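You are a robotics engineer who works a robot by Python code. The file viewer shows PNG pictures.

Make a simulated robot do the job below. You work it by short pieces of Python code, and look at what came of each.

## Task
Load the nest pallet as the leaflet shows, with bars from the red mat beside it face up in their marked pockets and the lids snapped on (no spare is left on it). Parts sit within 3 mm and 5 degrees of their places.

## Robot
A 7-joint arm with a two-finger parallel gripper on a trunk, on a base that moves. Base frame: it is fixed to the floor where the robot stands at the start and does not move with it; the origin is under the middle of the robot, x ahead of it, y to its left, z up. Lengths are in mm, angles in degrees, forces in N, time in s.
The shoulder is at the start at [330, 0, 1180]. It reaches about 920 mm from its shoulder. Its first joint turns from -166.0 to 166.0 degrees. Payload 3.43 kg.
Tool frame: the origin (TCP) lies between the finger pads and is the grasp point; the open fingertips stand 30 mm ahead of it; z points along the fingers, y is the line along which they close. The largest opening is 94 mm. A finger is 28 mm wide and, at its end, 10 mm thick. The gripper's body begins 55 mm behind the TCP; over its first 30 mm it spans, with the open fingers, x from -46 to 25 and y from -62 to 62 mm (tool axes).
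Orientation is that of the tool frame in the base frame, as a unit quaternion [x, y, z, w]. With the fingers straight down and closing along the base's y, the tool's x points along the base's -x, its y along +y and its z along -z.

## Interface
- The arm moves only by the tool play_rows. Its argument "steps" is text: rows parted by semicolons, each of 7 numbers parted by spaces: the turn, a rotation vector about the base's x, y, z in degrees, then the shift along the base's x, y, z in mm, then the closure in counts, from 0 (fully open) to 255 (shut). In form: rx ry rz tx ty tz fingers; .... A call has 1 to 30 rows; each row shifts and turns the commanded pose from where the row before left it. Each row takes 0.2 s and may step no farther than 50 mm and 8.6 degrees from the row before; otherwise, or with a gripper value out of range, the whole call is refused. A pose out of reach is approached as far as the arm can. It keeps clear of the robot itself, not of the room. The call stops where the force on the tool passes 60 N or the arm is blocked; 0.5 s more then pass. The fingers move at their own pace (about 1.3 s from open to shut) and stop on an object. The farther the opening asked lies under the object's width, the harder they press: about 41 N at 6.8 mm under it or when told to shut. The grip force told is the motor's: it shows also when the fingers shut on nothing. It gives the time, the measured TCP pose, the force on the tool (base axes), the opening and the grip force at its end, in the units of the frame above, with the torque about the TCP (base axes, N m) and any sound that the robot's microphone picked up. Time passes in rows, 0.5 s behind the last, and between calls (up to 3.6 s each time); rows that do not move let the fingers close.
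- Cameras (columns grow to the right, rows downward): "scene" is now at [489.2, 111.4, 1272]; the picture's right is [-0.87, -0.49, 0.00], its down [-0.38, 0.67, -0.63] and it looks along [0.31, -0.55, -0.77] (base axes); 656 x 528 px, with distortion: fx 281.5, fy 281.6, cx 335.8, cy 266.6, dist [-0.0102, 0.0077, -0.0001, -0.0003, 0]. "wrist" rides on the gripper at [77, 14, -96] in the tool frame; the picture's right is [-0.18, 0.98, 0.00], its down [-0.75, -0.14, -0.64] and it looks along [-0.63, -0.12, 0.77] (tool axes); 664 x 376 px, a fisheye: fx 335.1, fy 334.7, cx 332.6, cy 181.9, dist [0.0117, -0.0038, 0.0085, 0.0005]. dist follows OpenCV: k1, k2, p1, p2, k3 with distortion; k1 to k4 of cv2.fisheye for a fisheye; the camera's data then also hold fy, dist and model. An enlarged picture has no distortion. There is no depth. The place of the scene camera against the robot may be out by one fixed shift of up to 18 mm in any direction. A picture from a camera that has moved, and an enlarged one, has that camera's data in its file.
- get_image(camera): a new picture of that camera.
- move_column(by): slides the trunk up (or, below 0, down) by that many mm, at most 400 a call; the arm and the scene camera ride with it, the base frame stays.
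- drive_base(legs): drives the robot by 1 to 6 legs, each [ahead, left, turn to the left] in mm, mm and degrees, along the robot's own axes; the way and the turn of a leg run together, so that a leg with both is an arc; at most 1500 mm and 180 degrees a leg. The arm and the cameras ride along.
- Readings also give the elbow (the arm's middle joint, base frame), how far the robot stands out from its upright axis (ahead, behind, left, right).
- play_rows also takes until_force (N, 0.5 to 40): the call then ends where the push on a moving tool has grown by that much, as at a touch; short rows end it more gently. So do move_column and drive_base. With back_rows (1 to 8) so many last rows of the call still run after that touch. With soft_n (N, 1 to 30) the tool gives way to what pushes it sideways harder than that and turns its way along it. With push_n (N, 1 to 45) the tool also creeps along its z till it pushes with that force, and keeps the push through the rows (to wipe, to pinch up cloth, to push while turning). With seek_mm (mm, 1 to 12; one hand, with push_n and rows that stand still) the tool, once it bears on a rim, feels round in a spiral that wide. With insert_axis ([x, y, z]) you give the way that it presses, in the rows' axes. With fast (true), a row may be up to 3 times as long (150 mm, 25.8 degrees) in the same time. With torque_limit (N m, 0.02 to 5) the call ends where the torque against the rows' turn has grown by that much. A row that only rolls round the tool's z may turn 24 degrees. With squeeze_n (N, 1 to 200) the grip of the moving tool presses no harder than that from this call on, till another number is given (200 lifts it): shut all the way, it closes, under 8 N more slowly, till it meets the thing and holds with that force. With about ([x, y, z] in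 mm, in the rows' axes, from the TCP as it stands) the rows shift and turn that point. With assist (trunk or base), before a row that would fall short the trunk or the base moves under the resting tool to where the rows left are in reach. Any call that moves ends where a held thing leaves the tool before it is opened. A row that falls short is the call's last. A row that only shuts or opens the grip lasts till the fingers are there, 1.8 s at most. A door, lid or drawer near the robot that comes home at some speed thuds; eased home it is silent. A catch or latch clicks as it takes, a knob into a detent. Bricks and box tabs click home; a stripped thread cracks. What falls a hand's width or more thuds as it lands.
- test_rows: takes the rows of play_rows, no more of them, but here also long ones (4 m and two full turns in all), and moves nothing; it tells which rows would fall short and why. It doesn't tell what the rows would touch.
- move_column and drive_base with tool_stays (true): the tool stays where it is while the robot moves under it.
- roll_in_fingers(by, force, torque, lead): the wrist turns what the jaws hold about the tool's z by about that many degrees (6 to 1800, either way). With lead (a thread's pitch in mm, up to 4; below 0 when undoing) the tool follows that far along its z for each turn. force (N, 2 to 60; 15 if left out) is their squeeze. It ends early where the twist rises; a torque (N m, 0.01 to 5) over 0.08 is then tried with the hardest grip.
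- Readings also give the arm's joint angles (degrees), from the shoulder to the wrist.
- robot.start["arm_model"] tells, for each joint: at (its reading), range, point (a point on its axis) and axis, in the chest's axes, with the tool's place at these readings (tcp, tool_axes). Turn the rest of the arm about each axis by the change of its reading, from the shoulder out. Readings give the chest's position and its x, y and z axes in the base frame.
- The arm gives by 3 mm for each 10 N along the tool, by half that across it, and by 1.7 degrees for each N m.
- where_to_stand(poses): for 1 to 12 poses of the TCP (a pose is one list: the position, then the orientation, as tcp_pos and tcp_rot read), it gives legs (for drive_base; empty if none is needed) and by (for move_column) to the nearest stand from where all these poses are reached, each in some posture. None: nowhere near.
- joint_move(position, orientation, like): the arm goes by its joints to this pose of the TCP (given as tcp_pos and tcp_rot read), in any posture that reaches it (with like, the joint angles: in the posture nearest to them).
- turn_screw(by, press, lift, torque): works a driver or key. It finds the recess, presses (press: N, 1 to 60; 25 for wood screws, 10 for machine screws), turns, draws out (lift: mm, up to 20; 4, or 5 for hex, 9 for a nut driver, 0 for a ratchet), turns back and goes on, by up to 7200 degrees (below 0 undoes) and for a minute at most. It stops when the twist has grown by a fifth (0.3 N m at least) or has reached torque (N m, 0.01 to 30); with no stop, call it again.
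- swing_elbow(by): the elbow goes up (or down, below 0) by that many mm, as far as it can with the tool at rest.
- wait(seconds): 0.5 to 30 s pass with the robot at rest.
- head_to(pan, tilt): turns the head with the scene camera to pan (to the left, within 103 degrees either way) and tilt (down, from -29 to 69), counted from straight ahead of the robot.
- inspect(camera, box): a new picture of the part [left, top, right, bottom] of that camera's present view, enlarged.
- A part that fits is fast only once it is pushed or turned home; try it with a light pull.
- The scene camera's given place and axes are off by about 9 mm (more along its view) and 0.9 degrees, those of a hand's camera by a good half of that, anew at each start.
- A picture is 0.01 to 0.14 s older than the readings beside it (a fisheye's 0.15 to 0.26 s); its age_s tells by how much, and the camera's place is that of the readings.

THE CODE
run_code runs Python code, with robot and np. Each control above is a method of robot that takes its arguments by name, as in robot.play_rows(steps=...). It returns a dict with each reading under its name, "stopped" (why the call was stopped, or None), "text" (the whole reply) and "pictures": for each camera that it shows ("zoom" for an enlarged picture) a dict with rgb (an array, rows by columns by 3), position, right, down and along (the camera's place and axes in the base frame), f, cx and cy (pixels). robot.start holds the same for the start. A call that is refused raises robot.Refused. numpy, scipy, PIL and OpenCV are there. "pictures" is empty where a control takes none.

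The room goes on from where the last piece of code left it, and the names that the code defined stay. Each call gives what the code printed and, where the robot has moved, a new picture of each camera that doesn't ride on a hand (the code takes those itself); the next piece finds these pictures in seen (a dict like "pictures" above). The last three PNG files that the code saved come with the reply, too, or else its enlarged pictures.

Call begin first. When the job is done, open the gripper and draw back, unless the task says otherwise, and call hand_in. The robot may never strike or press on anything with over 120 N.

Request:
begin()

```text
The code runs in /workdir/runs/start0.
time_s: 0.0
tcp_pos: [230.6, -613.7, 1116.1]
tcp_rot: [0.0, 1.0, 0.0, 0.0]
wrist_force: [-0.2, 0.0, 0.4]
wrist_torque: [0.01, 0.0, 0.01]
gripper_width: 93.9
grasp_force: 0.0
joint angles: [68.2, 93.8, 71.7, 77.7, 90.1, 108.7, 33.5]
elbow: [432.7, -355.6, 1218.7]
trunk travel left (down, up): [-375.0, 235.0]
robot x, y, heading: [1.5, 2.0, 0.1]
stands out: [535.0, 450.0, 290.0, 676.0]
chest position: [330.3, 0.1, 1179.3]
chest axes: [[1.0, 0.0, -0.0001], [0.0, 1.0, 0.0001], [0.0001, -0.0001, 1.0]]
head pan, tilt: [-60.6, 50.8]
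at 0 s; pictures: scene
```

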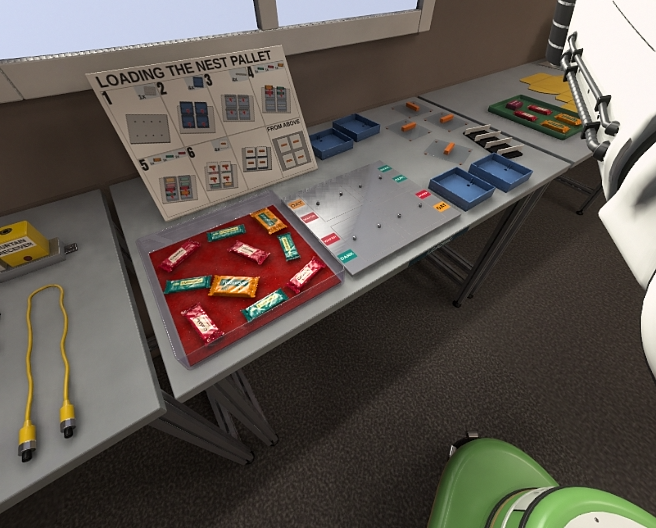

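```python
import os, json
from PIL import Image
print({k:v for k,v in robot.start.items() if k not in ('pictures','text')})
def save(p,name):
    Image.fromarray(p['rgb']).save(name)
r=robot.inspect(camera='scene',box=[80,40,330,230])
z=r['pictures']['zoom']; print({k:v for k,v in z.items() if k!='rgb'}, z['rgb'].shape)
save(z,'a.png')
r=robot.inspect(camera='scene',box=[270,80,560,290]); save(r['pictures']['zoom'],'b.png')
r=robot.get_image(camera='wrist'); save(r['pictures']['wrist'],'c.png')
print({k:v for k,v in r['pictures']['wrist'].items() if k!='rgb'})
```

```text
{'stopped': None, 'time_s': 0.0, 'tcp_pos': [230.6, -613.7, 1116.1], 'tcp_rot': [0.0, 1.0, 0.0, 0.0], 'wrist_force': [-0.2, 0.0, 0.4], 'wrist_torque': [0.01, 0.0, 0.01], 'gripper_width': 93.9, 'grasp_force': 0.0, 'joint angles': [68.2, 93.8, 71.7, 77.7, 90.1, 108.7, 33.5], 'elbow': [432.7, -355.6, 1218.7], 'trunk travel left (down, up)': [-375.0, 235.0], 'robot x, y, heading': [1.5, 2.0, 0.1], 'stands out': [535.0, 450.0, 290.0, 676.0], 'chest position': [330.3, 0.1, 1179.3], 'chest axes': [[1.0, 0.0, -0.0001], [0.0, 1.0, 0.0001], [0.0001, -0.0001, 1.0]], 'head pan, tilt': [-60.6, 50.8], 'arm_model': {'at': [68.24, 93.83, 71.69, 77.67, 90.08, 108.7, 33.48], 'range': [[-164.0, 164.0], [-66.0, 124.0], [-147.0, 147.0], [2.0, 147.0], [-164.0, 164.0], [-115.0, 115.0], [-172.0, 172.0]], 'point': [[-0.1, 0.2, 100.2], [-0.1, 0.2, 0.2], [41.1, -103.0, 7.7], [103.7, -356.1, 36.8], [41.3, -442.4, 70.5], [-99.8, -613.3, 142.2], [-99.8, -613.2, 72.2]], 'axis': [[0.0001, -0.0001, -1.0], [-0.9287, -0.3707, 0.0], [0.3699, -0.9267, 0.067], [-0.2681, -0.1755, -0.9473], [-0.79, -0.5226, 0.3205], [0.5517, -0.8341, -0.0002], [0.0, 0.0002, -1.0]], 'slides': [False, False, False, False, False, False, False], 'tcp': [-99.8, -613.2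, -62.8], 'tool_axes': [[-1.0, 0.0, 0.0], [0.0, 1.0, 0.0002], [0.0, 0.0002, -1.0]]}}
{'position': array([ 489.2,  111.4, 1272. ]), 'right': array([-0.871 , -0.4913,  0.    ]), 'down': array([-0.3807,  0.6747, -0.6323]), 'along': array([ 0.3107, -0.5507, -0.7747]), 'f': 737.0, 'cx': 670.9, 'cy': 608.8, 'age_s': 0.031} (527, 656, 3)
{'position': array([ 153. , -599.3, 1213.2]), 'right': array([0.1838, 0.9829, 0.0011]), 'down': array([ 0.7532, -0.1415,  0.6423]), 'along': array([ 0.6315, -0.1173, -0.7665]), 'f': 335.1, 'cx': 332.6, 'cy': 181.9, 'fy': 334.7, 'dist': array([ 0.0117, -0.0038,  0.0085,  0.0005]), 'model': 'fisheye', 'age_s': 0.217}
at 0 s; pictures: a.png, b.png, c.png
```

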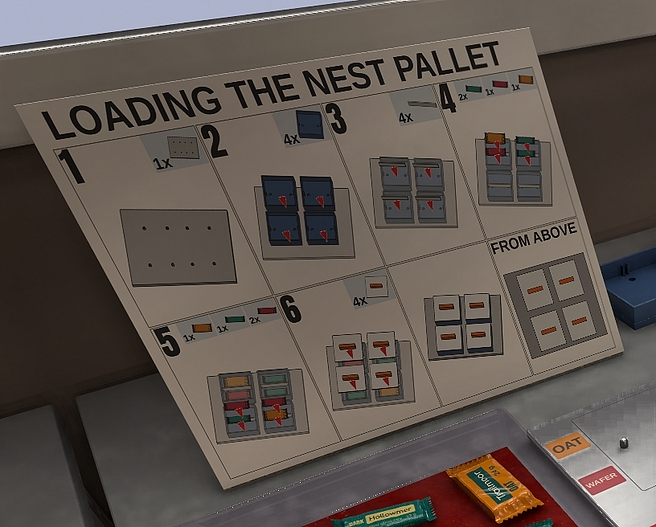

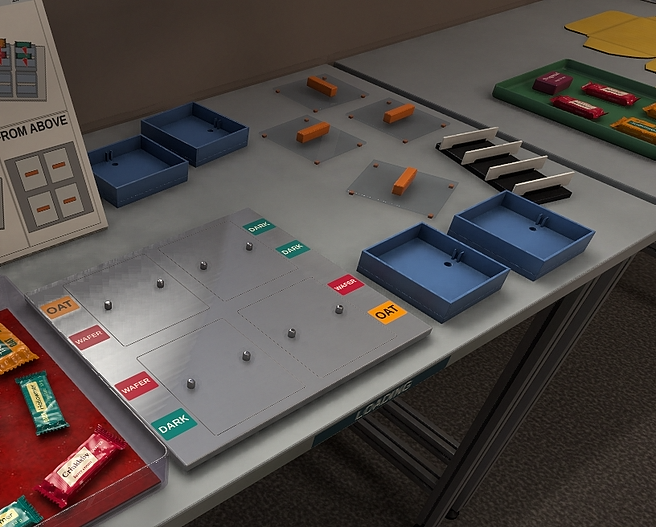

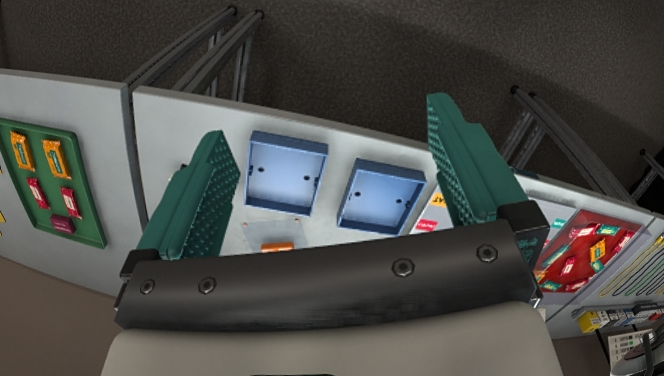

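```python
r=robot.inspect(camera='scene',box=[90,70,220,170]); save(r['pictures']['zoom'],'a.png')
r=robot.inspect(camera='scene',box=[195,50,315,145]); save(r['pictures']['zoom'],'b.png')
r=robot.inspect(camera='scene',box=[130,130,250,225]); save(r['pictures']['zoom'],'c.png')
```

```text
at 0 s; pictures: a.png, b.png, c.png
```

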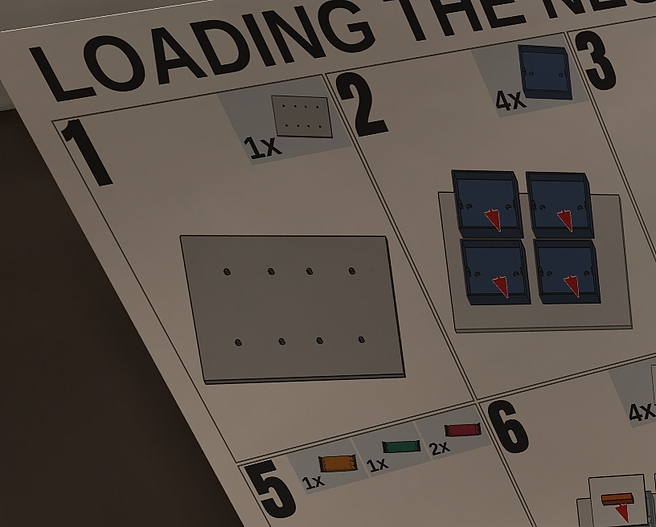

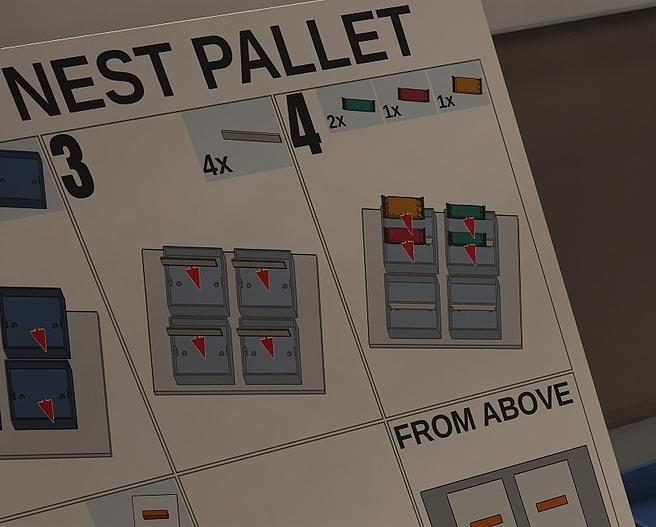

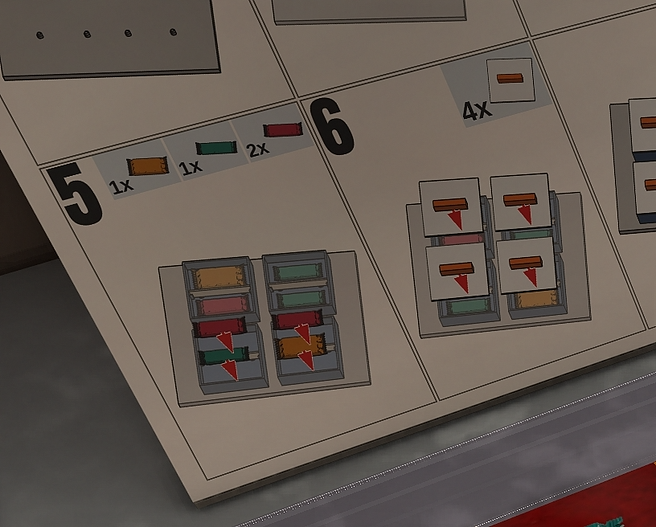

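```python
r=robot.inspect(camera='scene',box=[130,185,350,375]); save(r['pictures']['zoom'],'a.png')
r=robot.inspect(camera='scene',box=[440,110,540,200]); save(r['pictures']['zoom'],'b.png')
r=robot.inspect(camera='scene',box=[380,90,480,175]); save(r['pictures']['zoom'],'c.png')
```

```text
at 0 s; pictures: a.png, b.png, c.png
```

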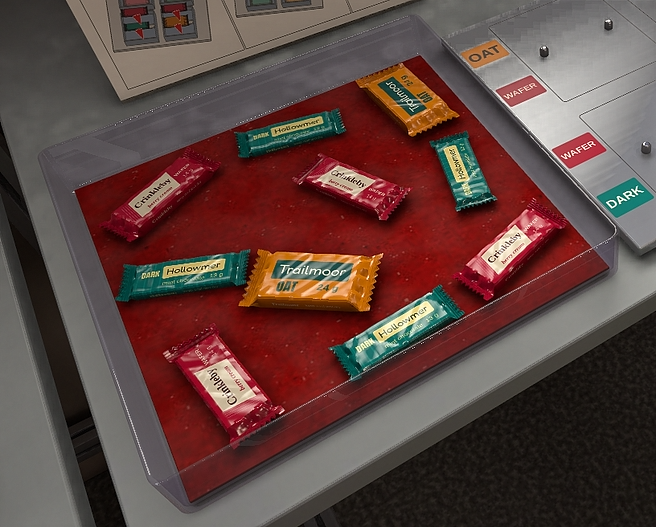

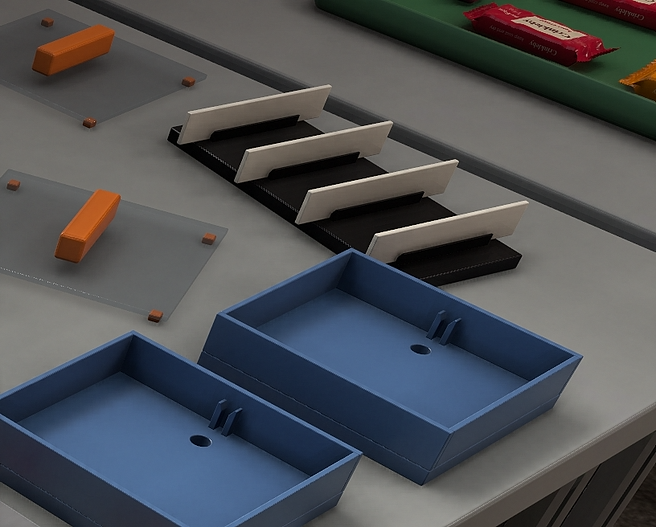

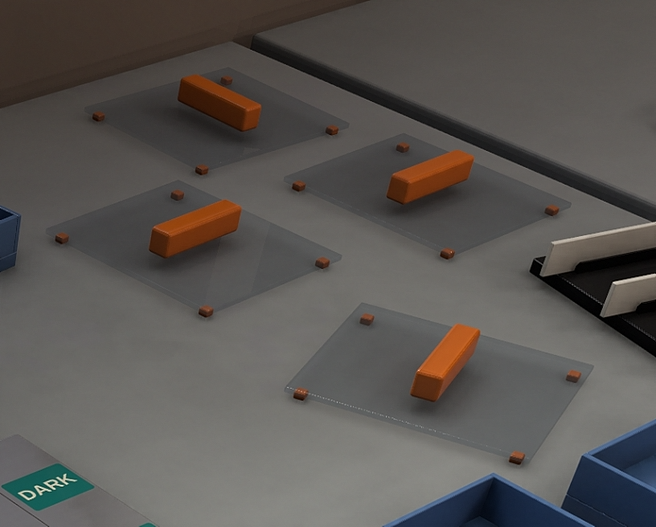

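```python
import cv2
from scipy.spatial.transform import Rotation as Rot
from scipy.optimize import least_squares
np.set_printoptions(precision=2,suppress=True,linewidth=150)
def camR(p): return np.stack([p['right'],p['down'],p['along']],1)
def norm_pts(p,uv):
    uv=np.asarray(uv,float).reshape(-1,1,2)
    K=np.array([[p['f'],0,p['cx']],[0,p.get('fy',p['f']),p['cy']],[0,0,1.]])
    if p.get('model')=='fisheye':
        x=(uv[:,0,0]-p['cx'])/p['f']; y=(uv[:,0,1]-p['cy'])/p['fy']
        rd=np.hypot(x,y); th=rd.copy(); k=p['dist']
        for _ in range(10):
            th=rd/(1+k[0]*th**2+k[1]*th**4+k[2]*th**6+k[3]*th**8)
        s=np.sin(th)/np.maximum(rd,1e-9)
        return np.stack([x*s,y*s,np.cos(th)],1)
    elif 'dist' in p and p['dist'] is not None:
        n=cv2.undistortPoints(uv,K,np.array(p['dist'],float))[:,0]
    else:
        n=(uv[:,0]-[p['cx'],p['cy']])/[p['f'],p.get('fy',p['f'])]
    d=np.c_[n,np.ones(len(n))]
    return d/np.linalg.norm(d,axis=1,keepdims=True)
def rays(p,uv):
    d=norm_pts(p,uv)@camR(p).T
    return d/np.linalg.norm(d,axis=1,keepdims=True)
def onz(p,uv,z):
    d=rays(p,uv); o=np.array(p['position'],float)
    return o+d*((z-o[2])/d[:,2])[:,None]
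def proj(p,X):
    X=np.asarray(X,float).reshape(-1,3)
    c=(X-p['position'])@np.linalg.inv(camR(p)).T
    if p.get('model')=='fisheye':
        r=np.hypot(c[:,0],c[:,1]); th=np.arctan2(r,c[:,2]); k=p['dist']
        rd=th*(1+k[0]*th**2+k[1]*th**4+k[2]*th**6+k[3]*th**8)
        s=rd/np.maximum(r,1e-9)
        return np.stack([p['cx']+p['f']*c[:,0]*s,p['cy']+p['fy']*c[:,1]*s],1)
    x=c[:,0]/c[:,2]; y=c[:,1]/c[:,2]
    if 'dist' in p and p['dist'] is not None:
        k1,k2,p1,p2,k3=p['dist']; r2=x*x+y*y; g=1+k1*r2+k2*r2**2+k3*r2**3
        x,y=x*g+2*p1*x*y+p2*(r2+2*x*x), y*g+p1*(r2+2*y*y)+2*p2*x*y
    return np.stack([p['cx']+p['f']*x,p['cy']+p.get('fy',p['f'])*y],1)
def tri(obs):
    A=np.zeros((3,3)); b=np.zeros(3); L=[]
    for p,uv in obs:
        d=rays(p,[uv])[0]; M=np.eye(3)-np.outer(d,d); A+=M; b+=M@p['position']; L.append((M,p['position']))
    X=np.linalg.solve(A,b)
    return X,[float(np.linalg.norm(M@(X-o))) for M,o in L]
S0=robot.start['pictures']['scene']
W0=robot.get_image(camera='wrist')['pictures']['wrist']
Z=robot.inspect(camera='scene',box=[270,80,560,290])['pictures']['zoom']
print({k:v for k,v in S0.items() if k!='rgb'})
# near-right tray: corners
for a,b in [((594,232),(252,131)),((535,259),(327,144)),((453,216),(312,215)),((511,191),(245,203))]:
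    print(tri([(Z,a),(W0,b)]))
```

```text
{'position': array([ 489.2,  111.4, 1272. ]), 'right': array([-0.87, -0.49,  0.  ]), 'down': array([-0.38,  0.67, -0.63]), 'along': array([ 0.31, -0.55, -0.77]), 'f': 281.5, 'cx': 335.8, 'cy': 266.6, 'fy': 281.6, 'dist': array([-0.01,  0.01, -0.  , -0.  ,  0.  ]), 'model': 'radial', 'age_s': 0.031}
(array([ 356.14, -745.37,  843.52]), [3.2794402771874114, 3.2794402771874682])
(array([ 404.89, -655.7 ,  837.68]), [8.282055467697317, 8.282055467697452])
(array([ 514.7 , -699.09,  846.29]), [0.8646103111534402, 0.864610311153409])
(array([ 464.36, -791.59,  850.77]), [3.1817153040868393, 3.1817153040867985])
at 0 s; pictures: 012_zoom.png
```

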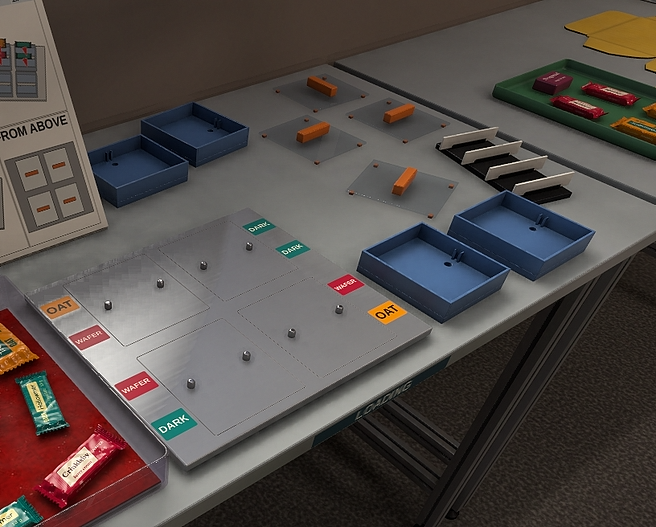

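```python
def ortho(p,x0,x1,y0,y1,z,s=1.0,grid=None,R=None):
    # picture up = +x, picture left = +y
    xs=np.arange(x1,x0,-1/s); ys=np.arange(y1,y0,-1/s)
    X,Y=np.meshgrid(xs,ys,indexing='ij')
    P=np.stack([X.ravel(),Y.ravel(),np.full(X.size,z)],1)
    uv=proj(p,P).reshape(X.shape+(2,)).astype(np.float32)
    im=cv2.remap(p['rgb'],uv[...,0],uv[...,1],cv2.INTER_CUBIC)
    if grid:
        im=im.copy()
        for gx in np.arange(np.ceil(x0/grid)*grid,x1,grid):
            r=int(round((x1-gx)*s)); cv2.line(im,(0,r),(im.shape[1],r),(255,255,0),1); cv2.putText(im,str(int(gx)),(2,r-2),0,0.4,(255,255,0),1)
        for gy in np.arange(np.ceil(y0/grid)*grid,y1,grid):
            c=int(round((y1-gy)*s)); cv2.line(im,(c,0),(c,im.shape[0]),(255,255,0),1); cv2.putText(im,str(int(gy)),(c+2,12),0,0.4,(255,255,0),1)
    return im
Image.fromarray(ortho(S0,100,1300,-1300,300,820,0.7,100)).save('a.png')
```

```text
at 0 s; pictures: a.png
```

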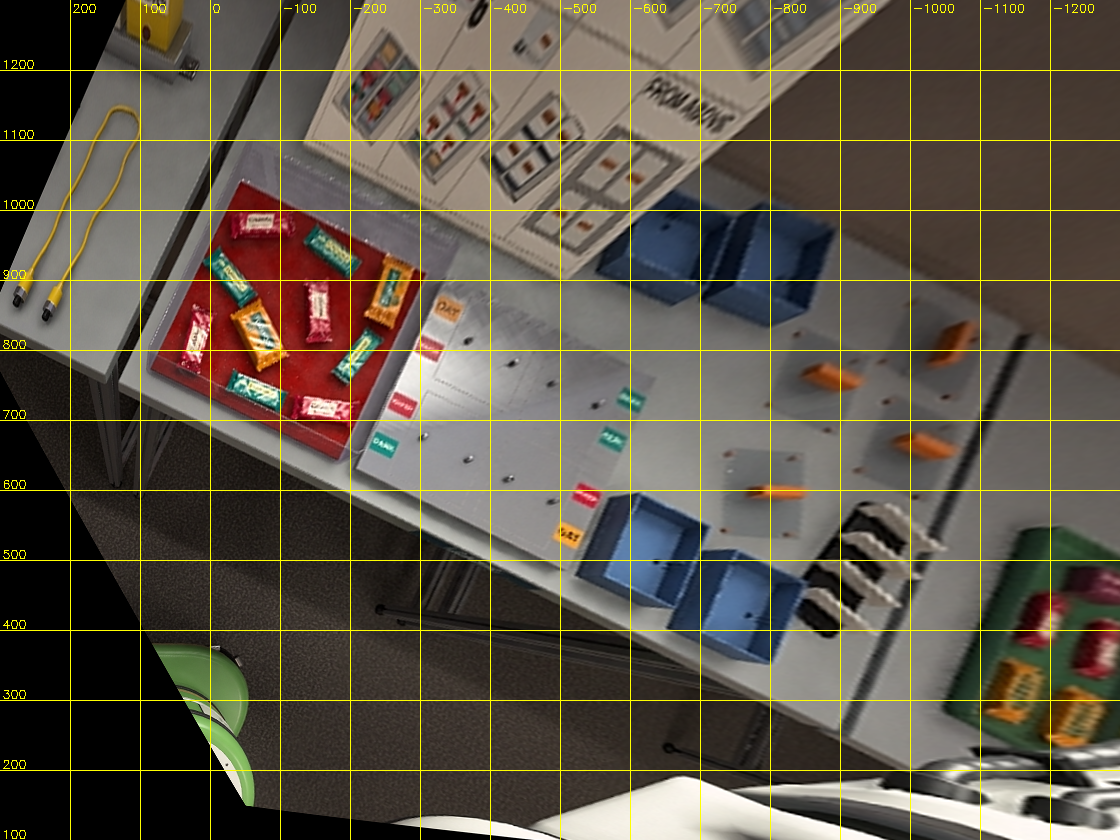

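```python
r=robot.head_to(pan=-25,tilt=69); print(r['text']); 
p=robot.get_image(camera='scene')['pictures']['scene']; save(p,'a.png'); S1=p
r=robot.head_to(pan=-100,tilt=60)
p=robot.get_image(camera='scene')['pictures']['scene']; save(p,'b.png'); S2=p
r=robot.head_to(pan=100,tilt=55)
p=robot.get_image(camera='scene')['pictures']['scene']; save(p,'c.png'); S3=p
r=robot.head_to(pan=-45,tilt=50)
for p in (S1,S2,S3): print(p['position'])
```

```text
time_s: 1.4
tcp_pos: [230.6, -613.7, 1116.1]
tcp_rot: [0.0, 1.0, 0.0, 0.0]
wrist_force: [-0.1, 0.4, 0.4]
wrist_torque: [-0.01, -0.02, 0.01]
gripper_width: 93.9
grasp_force: 0.1
joint angles: [68.2, 93.8, 71.7, 77.7, 90.1, 108.7, 33.5]
elbow: [432.7, -355.6, 1218.7]
trunk travel left (down, up): [-375.0, 235.0]
robot x, y, heading: [1.5, 2.0, 0.1]
stands out: [543.0, 450.0, 290.0, 676.0]
chest position: [330.3, 0.1, 1179.3]
chest axes: [[1.0, 0.0, -0.0001], [0.0, 1.0, 0.0001], [0.0001, -0.0001, 1.0]]
head pan, tilt: [-24.9, 68.7]
[ 503.1  166.5 1246.3]
[ 427.8  113.9 1257.7]
[ 426.7  283.2 1265.1]
at 9 s; pictures: scene, a.png, b.png, c.png
```

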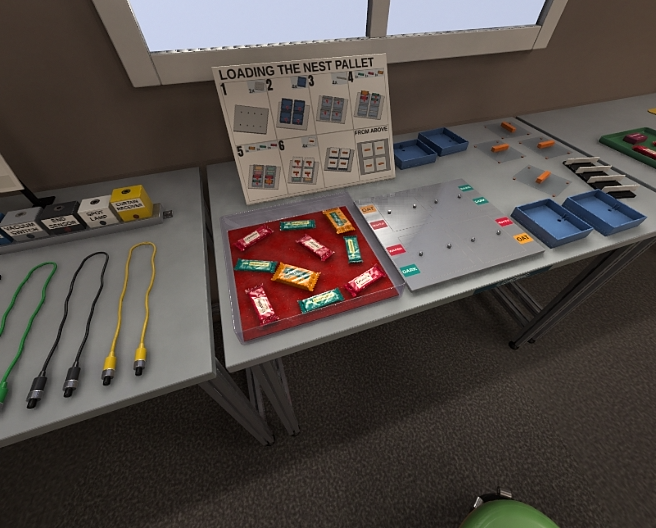

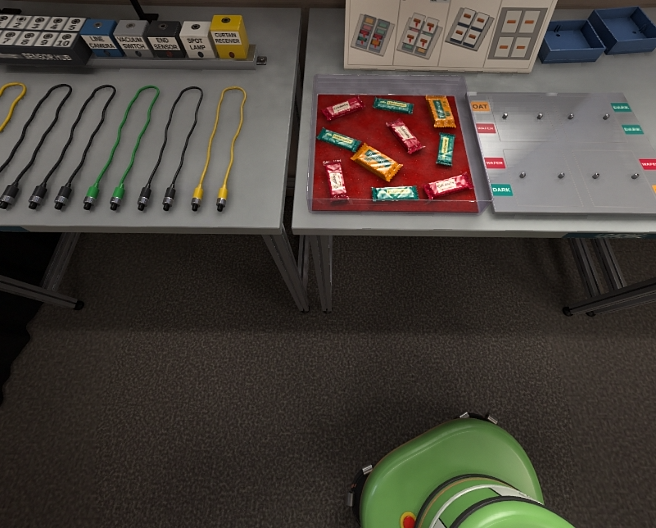

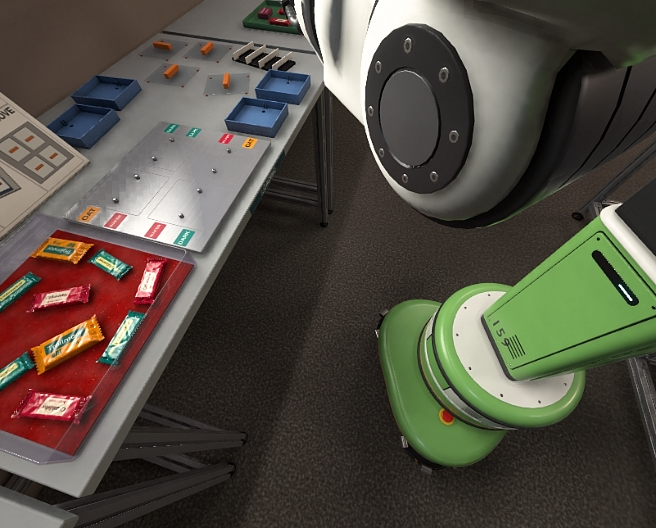

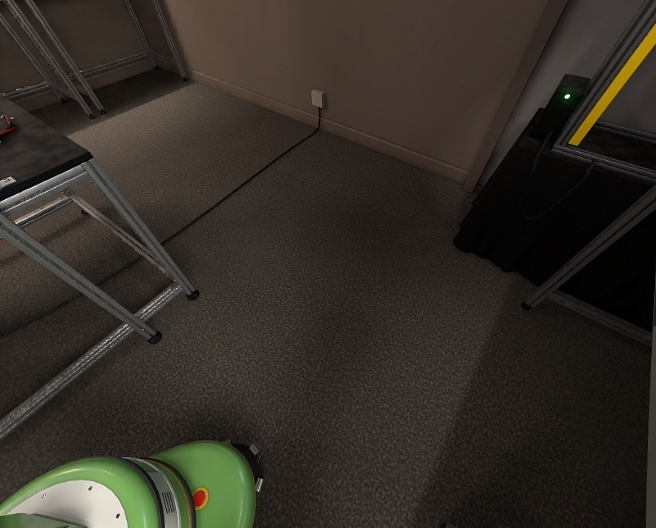

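```python
def ortho_m(p,*a,**k):
    return ortho(p,*a,**k)
ims=[ortho(p,-1200,1400,-1500,1100,0,0.25,200) for p in (S1,S2,S3)]
Image.fromarray(np.concatenate(ims,1)).save('a.png')
print(onz(S2,[(383,305),(430,470),(400,440)],60))
print(onz(S3,[(192,296),(155,338)],0), onz(S2,[(325,225),(245,438),(232,468),(578,217)],0))
```

```text
[[ 130.08 -332.11   60.  ]
 [ 126.58  292.48   60.  ]
 [ 203.85  188.44   60.  ]]
[[-419.74  847.07    0.  ]
 [-487.43  608.67    0.  ]] [[  313.36  -880.69     0.  ]
 [  774.68    82.36     0.  ]
 [  822.95   169.11     0.  ]
 [-1134.17  -684.62     0.  ]]
at 9 s; pictures: a.png
```

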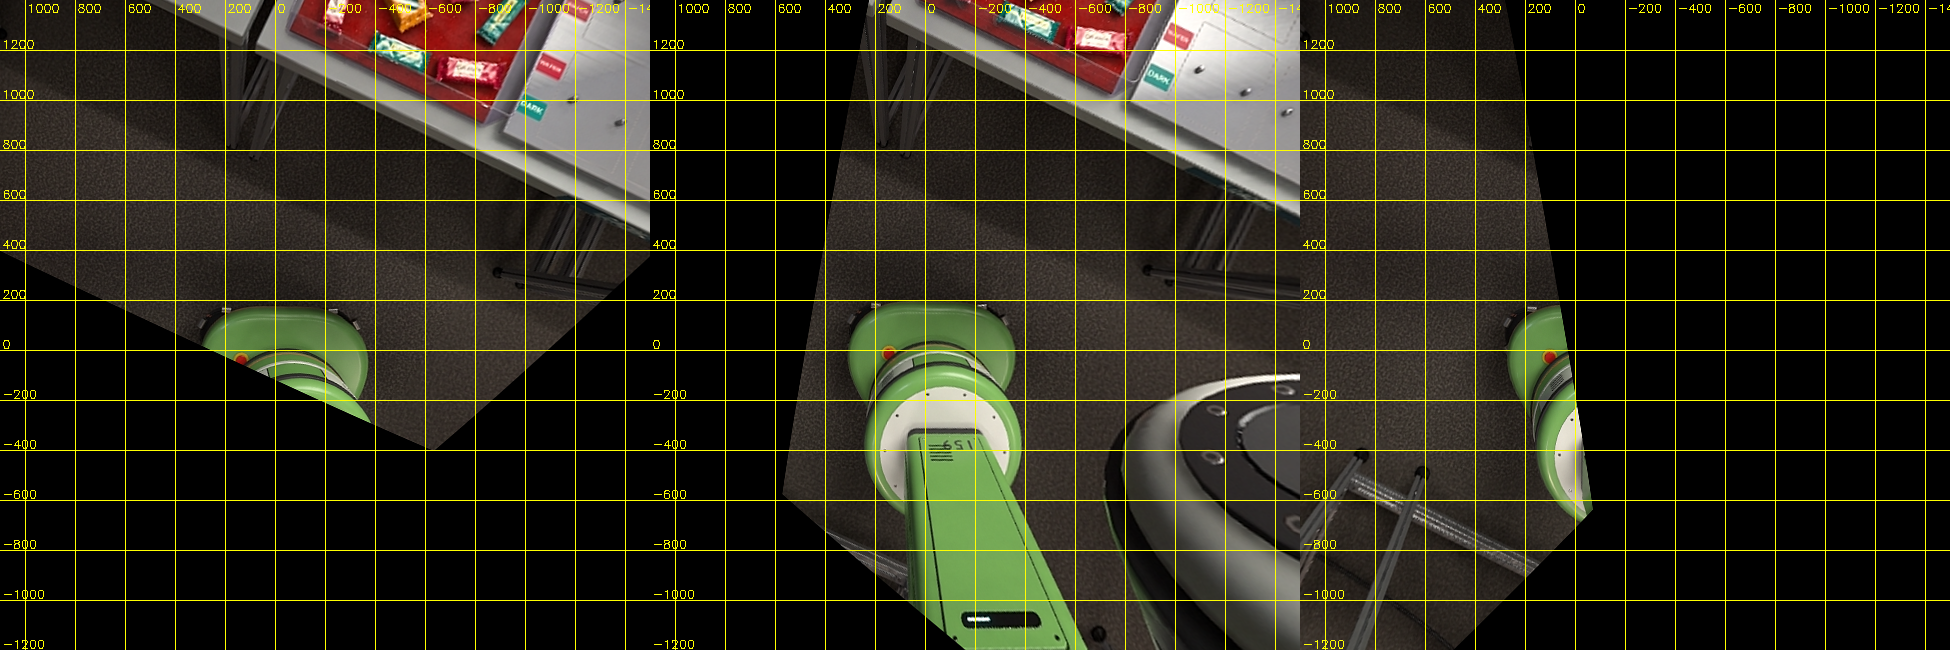

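```python
r=robot.drive_base(legs=[[114,-110,0],[0,0,-25.4]]); print(r['text'])
r=robot.head_to(pan=-35,tilt=55)
```

```text
time_s: 12.0
tcp_pos: [54.0, -762.8, 1117.5]
tcp_rot: [0.222, 0.975, 0.001, 0.002]
wrist_force: [-0.8, 0.0, 0.1]
wrist_torque: [-0.02, 0.01, -0.02]
gripper_width: 93.9
grasp_force: 0.0
joint angles: [68.3, 93.9, 71.7, 77.6, 90.1, 108.7, 33.5]
elbow: [347.2, -618.8, 1215.6]
trunk travel left (down, up): [-375.0, 235.0]
robot x, y, heading: [115.7, -110.8, -25.7]
stands out: [549.0, 450.0, 323.0, 676.0]
chest position: [410.0, -254.8, 1179.3]
chest axes: [[0.9014, -0.4329, 0.0], [0.4329, 0.9014, 0.0002], [0.0, -0.0002, 1.0]]
head pan, tilt: [-44.9, 49.9]
at 13 s; pictures: scene
```

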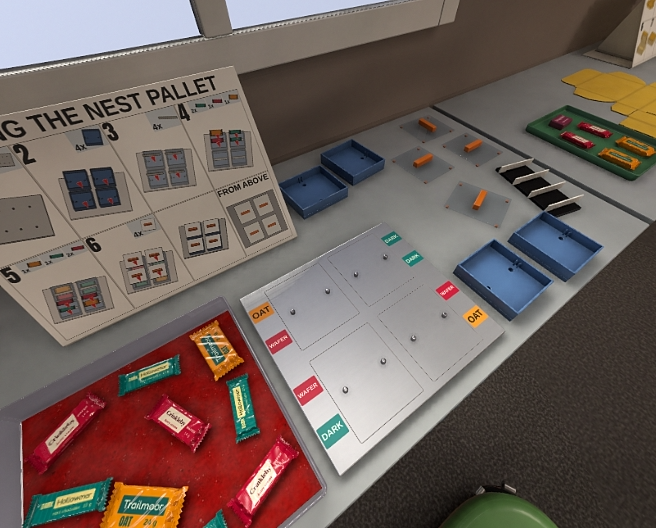

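```python
TH=-25.4
RT=Rot.from_euler('z',TH,degrees=True); RTm=RT.as_matrix()
def T2B(p): return RTm@np.asarray(p,float)
def B2T(p): return np.asarray(p,float)@RTm
RD=Rot.from_quat([0,1,0,0])
def ori(yaw=0,pitch=0,roll=0):
    # orientation in TABLE frame. pitch>0: fingertips point toward the camera side (camera looks more downward)
    return Rot.from_euler('z',yaw,degrees=True)*Rot.from_euler('y',pitch,degrees=True)*Rot.from_euler('x',roll,degrees=True)*RD
ST={'g':0,'last':None}
def upd(r):
    ST['last']=r; return r
def cur():
    r=ST['last']; return B2T(r['tcp_pos']), RT.inv()*Rot.from_quat(r['tcp_rot'])
def ypr(R):
    return (R*RD.inv()).as_euler('ZYX',degrees=True)
def show(r=None):
    r=r or ST['last']; p=B2T(r['tcp_pos']); R=RT.inv()*Rot.from_quat(r['tcp_rot'])
    print('t',r['time_s'],'p',p,'ypr',ypr(R),'F',B2T(r['wrist_force']),'M',B2T(r['wrist_torque']),'w',r['gripper_width'],'gf',r['grasp_force'],'J',r['joint angles'],'stop',r['stopped'], {k:v for k,v in r.items() if 'sound' in k or 'heard' in k})
def rows_to(p0,R0,p1,R1,g,step=40,astep=7.5):
    d=T2B(np.asarray(p1,float)-p0); w=T2B((R1*R0.inv()).as_rotvec(degrees=True))
    n=max(1,int(np.ceil(max(np.linalg.norm(d)/step,np.linalg.norm(w)/astep))))
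    return [list(w/n)+list(d/n)+[g]]*n
def fmt(rows): return '; '.join(' '.join('%.3f'%x for x in r[:6])+' %d'%r[6] for r in rows)
def play(rows,**k):
    for i in range(0,len(rows),30):
        r=upd(robot.play_rows(steps=fmt(rows[i:i+30]),**k))
        if r['stopped']: print('STOPPED:',r['stopped']); break
    return r
def goto(p=None,R=None,g=None,step=40,astep=7.5,**k):
    p0,R0=cur()
    if g is not None: ST['g']=g
    return play(rows_to(p0,R0,p0 if p is None else p,R0 if R is None else R,ST['g'],step,astep),**k)
def test(*poses):
    p0,R0=cur(); rows=[]
    for p,R in poses:
        rows+=rows_to(p0,R0,p,R,ST['g'],step=100,astep=20); p0,R0=np.array(p,float),R
    r=robot.test_rows(steps=fmt(rows)); return r['text']
def toT(p):
    q=dict(p)
    for k in ('position','right','down','along'): q[k]=B2T(p[k])
    return q
upd(robot.wait(seconds=0.5)); show()
print(test(([600,-500,1100],ori(0)),([760,-100,1050],ori(0))))
print(ST['last'].keys())
```

```text
t 13.7 p [ 378.83 -666.09 1116.4 ] ypr [-0.25  0.    0.  ] F [ 0.61 -0.59  0.8 ] M [0.02 0.02 0.01] w 93.9 gf 0.0 J [68.2, 93.8, 71.7, 77.7, 90.1, 108.7, 33.5] stop None {}
would fall short: row 6, 7, 8 (row 6: the arm would meet the robot's body; short by 49.0 mm and 0.0 degrees; another posture of the arm reaches the last pose; with assist the robot looks for a place from which the rows are in reach)
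dict_keys(['stopped', 'text', 'time_s', 'tcp_pos', 'tcp_rot', 'wrist_force', 'mean force', 'wrist_torque', 'gripper_width', 'grasp_force', 'joint angles', 'elbow', 'trunk travel left (down, up)', 'robot x, y, heading', 'stands out', 'chest position', 'chest axes', 'head pan, tilt', 'pictures'])
at 14 s; pictures: scene
```

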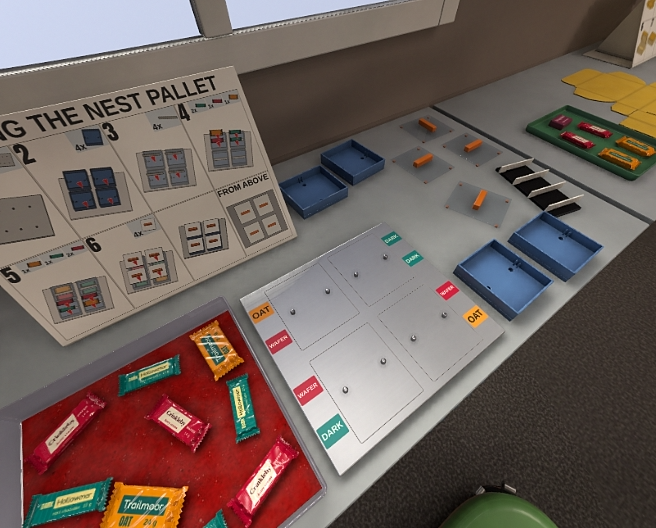

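```python
import time
t0=time.time()
for z in (1000,870):
  for u in (700,800,900,1000):
    for v in (-400,-250,-100,50,250):
        t=test(([700,-550,1050],ori(0)),([u,v,z],ori(0)))
        print(z,u,v,t[:170])
print(time.time()-t0)
```

```text
1000 700 -400 every row is in reach
1000 700 -250 would fall short: row 8 (row 8: joint 4 at its end (1 is at the shoulder); short by 60.0 mm and 0.0 degrees; another posture of the arm reaches the last pose; with assist
1000 700 -100 would fall short: row 7, 8, 9 (row 7: the arm would meet the robot's body; short by 27.0 mm and 0.0 degrees; another posture of the arm reaches the last pose; with assist
1000 700 50 would fall short: row 7, 8, 9, 10, 11 (row 7: joint 4 at its end (1 is at the shoulder); short by 11.0 mm and 0.0 degrees; another posture of the arm reaches the last pos
1000 700 250 would fall short: row 7, 8, 9, 10, 11, 12, 13 (row 7: joint 4 at its end (1 is at the shoulder); short by 20.0 mm and 0.0 degrees; another posture of the arm reaches the 
1000 800 -400 every row is in reach
1000 800 -250 every row is in reach
1000 800 -100 would fall short: row 8, 9 (row 8: joint 4 at its end (1 is at the shoulder); short by 28.0 mm and 0.0 degrees; another posture of the arm reaches the last pose; with ass
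1000 800 50 would fall short: row 8, 9, 10, 11 (row 8: joint 4 at its end (1 is at the shoulder); short by 44.0 mm and 0.0 degrees; another posture of the arm reaches the last pose; 
1000 800 250 would fall short: row 8, 9, 10, 11, 12, 13 (row 8: the arm would meet the robot's body; short by 74.0 mm and 0.0 degrees; another posture of the arm reaches the last pose
1000 900 -400 every row is in reach
1000 900 -250 every row is in reach
1000 900 -100 every row is in reach
1000 900 50 every row is in reach
1000 900 250 would fall short: row 9, 10, 11, 12, 13 (row 9: the arm would meet the robot's body; short by 58.0 mm and 0.0 degrees; another posture of the arm reaches the last pose; w
1000 1000 -400 every row is in reach
1000 1000 -250 every row is in reach
1000 1000 -100 every row is in reach
1000 1000 50 every row is in reach
1000 1000 250 every row is in reach
870 700 -400 every row is in reach
870 700 -250 would fall short: row 8 (row 8: joint 4, 6 at its end (1 is at the shoulder); short by 52.0 mm and 0.0 degrees; another posture of the arm reaches the last pose; with ass
870 700 -100 would fall short: row 7, 8, 9 (row 7: joint 4 at its end (1 is at the shoulder); short by 33.0 mm and 0.0 degrees; another posture of the arm reaches the last pose; with 
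870 700 50 would fall short: row 7, 8, 9, 10, 11 (row 7: joint 4 at its end (1 is at the shoulder); short by 19.0 mm and 0.0 degrees; another posture of the arm reaches the last pos
870 700 250 would fall short: row 7, 8, 9, 10, 11, 12, 13 (row 7: joint 4 at its end (1 is at the shoulder); short by 28.0 mm and 0.0 degrees; another posture of the arm reaches the 
870 800 -400 every row is in reach
870 800 -250 every row is in reach
870 800 -100 every row is in reach
870 800 50 would fall short: row 8, 9, 10, 11 (row 8: joint 4 at its end (1 is at the shoulder); short by 57.0 mm and 0.0 degrees; another posture of the arm reaches the last pose; 
870 800 250 would fall short: row 8, 9, 10, 11, 12, 13 (row 8: joint 4 at its end (1 is at the shoulder); short by 82.0 mm and 0.0 degrees; another posture of the arm reaches the las
870 900 -400 every row is in reach
870 900 -250 every row is in reach
870 900 -100 every row is in reach
870 900 50 every row is in reach
870 900 250 would fall short: row 9 (row 9: joint 4, 6 at its end (1 is at the shoulder); short by 83.0 mm and 0.0 degrees; another posture of the arm reaches the last pose; with ass
870 1000 -400 every row is in reach
870 1000 -250 every row is in reach
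870 1000 -100 every row is in reach
870 1000 50 every row is in reach
870 1000 250 every row is in reach
7.344970941543579
at 14 s; pictures: scene
```

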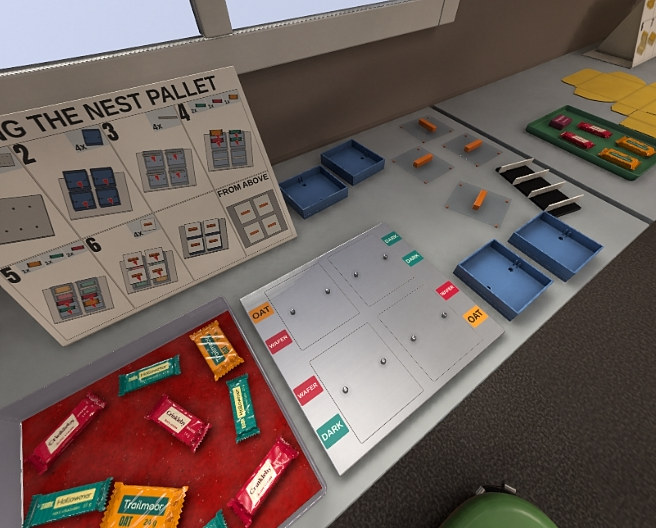

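```python
r=upd(robot.move_column(by=170,tool_stays=True)); show(); print(r['elbow'],r['chest position'])
def short(t):
    if t.startswith('every'): return 'ok'
    import re
    m=re.search(r'\(row \d+: ([^;]*); short by ([\d.]+)',t)
    return (m.group(1).replace('at its end (1 is at the shoulder)','').replace("the arm would meet the robot's body",'body')[:14]+' '+m.group(2)) if m else t[:30]
for z in (1000,870):
  for u in (1100,1000,900,800,700):
    print(z,u,[short(test(([750,-550,1050],ori(0)),([900,-250,1000],ori(0)),([u,v,z],ori(0)))) for v in (250,100,-50,-200,-350,-500)])
```

```text
t 16.7 p [ 377.96 -667.06 1116.2 ] ypr [-0.25 -0.09  0.14] F [-0.11 -1.16 -0.8 ] M [ 0.02  0.01 -0.03] w 93.9 gf 0.3 J [65.6, 79.9, 81.7, 82.4, 101.1, 96.8, 33.4] stop None {}
[366.8, -620.1, 1292.2] [409.8, -253.3, 1349.1]
1000 1100 ['joint 7  12.0', 'ok', 'ok', 'ok', 'ok', 'the arm is str 63.0']
1000 1000 ['ok', 'ok', 'ok', 'ok', 'ok', 'ok']
1000 900 ['ok', 'ok', 'ok', 'ok', 'ok', 'ok']
1000 800 ['ok', 'ok', 'ok', 'ok', 'ok', 'ok']
1000 700 ['ok', 'joint 4, 6  61.0', 'joint 4, 6  93.0', 'joint 4, 6  31.0', 'ok', 'ok']
870 1100 ['joint 7  51.0', 'ok', 'ok', 'ok', 'the arm is str 22.0', 'the arm is str 11.0']
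870 1000 ['ok', 'ok', 'ok', 'ok', 'ok', 'the arm is str 22.0']
870 900 ['ok', 'ok', 'ok', 'ok', 'ok', 'ok']
870 800 ['ok', 'ok', 'ok', 'ok', 'ok', 'ok']
870 700 ['ok', 'ok', 'ok', 'ok', 'ok', 'ok']
at 17 s; pictures: scene
```

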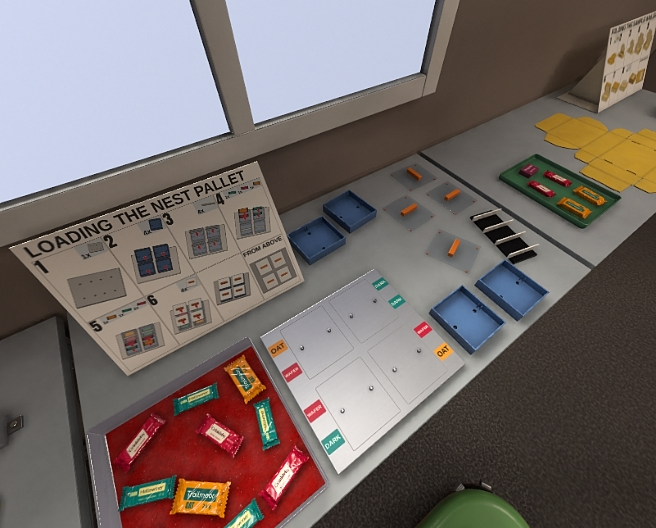

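```python
S4=seen['scene']
for a,b in [((85,73),(10,246)),((283,45),(258,161)),((318,169),(304,281)),((165,222),(129,375))]:
    X,e=tri([(S0,a),(S4,b)]); print(B2T(X),np.round(e,1))
goto([750,-550,1050],ori(0)); show()
goto([820,-250,1020],ori(0)); show()
goto([790,-90,1000],ori(0,20)); show()
def wp(name=None):
    r=robot.get_image(camera='wrist'); p=r['pictures']['wrist']
    q=toT(p); q['tp']=B2T(r['tcp_pos']) if 'tcp_pos' in r else cur()[0]; q['tR']=(RT.inv()*Rot.from_quat(r['tcp_rot'])) if 'tcp_rot' in r else cur()[1]
    if name: save(q,name)
    return q
q=wp('a.png'); print(robot.get_image(camera='wrist').keys())
```

```text
[1187.18  343.23 1090.03] [2.8 2.8]
[1177.12  -77.45 1081.78] [3.6 3.6]
[1026.51  -68.22  819.47] [3.1 3.1]
[1036.11  352.96  825.98] [1.7 1.7]
t 19.8 p [ 749.07 -549.18 1051.8 ] ypr [0.33 0.   0.  ] F [-1.17 -0.11 -0.6 ] M [-0.   -0.02  0.01] w 93.9 gf 0.0 J [19.6, 74.0, 88.7, 96.8, 105.7, 93.0, 63.7] stop None {}
t 21.9 p [ 819.49 -249.4  1019.5 ] ypr [-0.25  0.04 -0.36] F [-0.9  -0.21 -0.3 ] M [-0.02 -0.02  0.01] w 93.9 gf 0.0 J [-31.1, 72.0, 103.8, 132.5, 112.4, 91.9, 77.0] stop None {}
t 23.9 p [789.26 -90.62 999.1 ] ypr [ 0.1  19.64  0.2 ] F [0. 0. 0.] M [-0.03 -0.01  0.01] w 93.9 gf 0.0 J [-55.2, 74.5, 107.6, 133.0, 93.9, 91.6, 99.2] stop None {}
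dict_keys(['stopped', 'text', 'taken', 'pictures'])
at 24 s; pictures: scene, a.png
```

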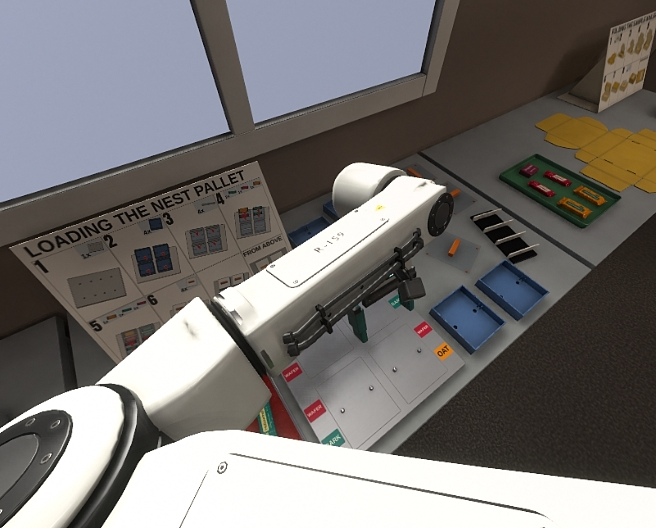

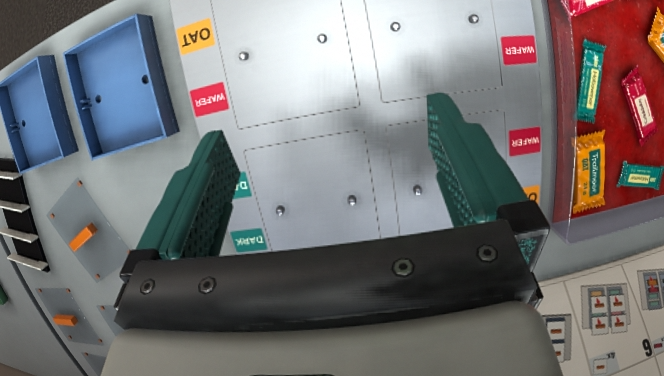

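```python
def wp(name=None,wait=True):
    if wait: upd(robot.wait(seconds=0.5))
    r=robot.get_image(camera='wrist'); p=r['pictures']['wrist']
    q=toT(p); q['tp'],q['tR']=cur(); q['w']=ST['last']['gripper_width']; q['J']=ST['last']['joint angles']
    if name: save(q,name)
    return q
CAL=[]
poses=[([790,-90,1000],ori(0,20)),([830,-90,1020],ori(0,30)),([800,-90,960],ori(0,5)),([820,-60,980],ori(45,20)),([810,-30,1000],ori(90,25)),([800,-70,950],ori(90,5)),([790,-60,1000],ori(135,15)),([790,-90,1000],ori(180,10))]
print(test(*poses[1:]))
```

```text
every row is in reach
at 24 s; pictures: scene
```

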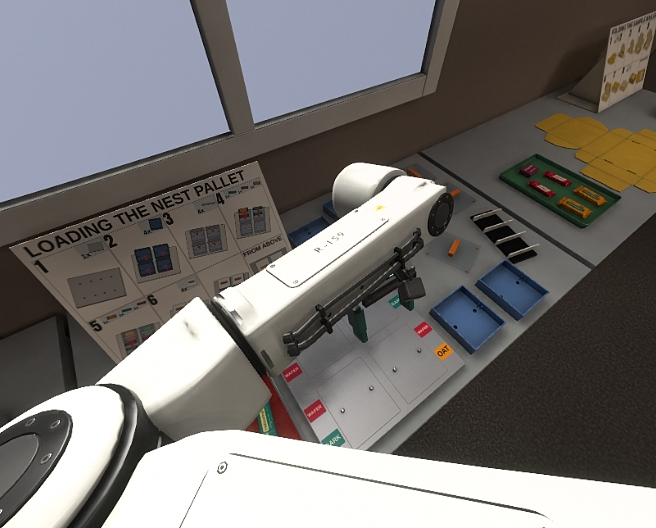

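```python
for p,R in poses:
    goto(p,R); q=wp(); CAL.append(q); show()
    Rc=camR(q); print('   cam in tool',q['tR'].inv().apply(q['position']-q['tp']),(q['tR'].inv()*Rot.from_matrix(Rc)).as_rotvec(degrees=True))
def mosaic(ims,n=2):
    ims=list(ims)
    while len(ims)%n: ims.append(np.zeros_like(ims[0]))
    return np.concatenate([np.concatenate(ims[i:i+n],1) for i in range(0,len(ims),n)],0)
Image.fromarray(mosaic([q['rgb'] for q in CAL])).save('a.png')
```

```text
t 25.1 p [792.08 -90.72 999.9 ] ypr [ 0.07 20.35  0.15] F [ 0.08 -0.63 -0.5 ] M [ 0.06 -0.01 -0.02] w 93.9 gf 0.1 J [-55.1, 74.6, 107.1, 132.3, 92.8, 91.8, 99.8] stop None {}
   cam in tool [ 77.43  14.96 -97.1 ] [-28.92 -35.06  96.07]
t 27.0 p [ 829.63  -89.6  1020.1 ] ypr [-0.03 30.02 -0.24] F [-0.12  0.49 -0.8 ] M [ 0.01  0.04 -0.02] w 93.9 gf 0.0 J [-49.2, 76.3, 100.8, 119.3, 78.5, 96.7, 106.9] stop None {}
   cam in tool [ 77.51  13.95 -94.44] [-28.9  -34.77  96.08]
t 28.8 p [799.8  -89.27 961.5 ] ypr [0.08 5.06 0.04] F [ 0.71 -0.33 -0.4 ] M [-0.01  0.    0.03] w 93.9 gf 0.1 J [-58.6, 71.8, 118.2, 136.7, 117.9, 85.9, 96.1] stop None {}
   cam in tool [ 76.38  13.84 -95.13] [-28.95 -35.12  96.  ]
t 31.0 p [819.72 -60.1  979.3 ] ypr [44.64 19.9  -0.25] F [-0.54 -0.03 -0.6 ] M [ 0.01  0.02 -0.03] w 93.9 gf 0.1 J [-68.1, 66.7, 106.4, 129.2, 99.3, 86.2, 71.4] stop None {}
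   cam in tool [ 78.76  14.05 -95.87] [-28.88 -34.82  96.11]
t 33.4 p [809.73 -29.75 999.7 ] ypr [90.35 25.05  0.21] F [-0.11 -1.16 -0.1 ] M [ 0.01 -0.    0.02] w 93.9 gf 0.0 J [-86.5, 60.7, 107.1, 137.8, 106.7, 81.0, 36.7] stop None {}
   cam in tool [ 77.97  14.69 -96.96] [-29.1  -35.01  96.18]
t 35.0 p [799.1 -71.  949.7] ypr [89.88  5.15 -0.  ] F [-0.43  0.68  0.3 ] M [ 0.02 -0.02  0.  ] w 93.9 gf 0.0 J [-72.0, 59.2, 118.1, 137.7, 128.6, 91.3, 18.5] stop None {}
   cam in tool [ 76.67  13.36 -97.01] [-29.16 -34.85  96.08]
t 37.7 p [790.39 -59.42 999.9 ] ypr [134.97  14.89   0.18] F [-0.21  0.45  0.6 ] M [0.   0.02 0.01] w 93.9 gf 0.0 J [-96.1, 27.3, 114.6, 146.8, 146.6, 114.8, 1.0] stop None {}
   cam in tool [ 76.79  13.8  -96.77] [-29.11 -34.85  96.11]
t 40.2 p [ 789.96  -89.29 1000.4 ] ypr [179.77   9.85  -0.12] F [-0.56  0.95 -0.2 ] M [-0.02 -0.02  0.  ] w 93.9 gf 0.1 J [-74.9, 40.2, 115.0, 146.5, 148.4, 115.5, -65.3] stop None {}
   cam in tool [ 77.08  15.21 -96.67] [-28.87 -34.86  95.97]
at 40 s; pictures: scene, a.png
```

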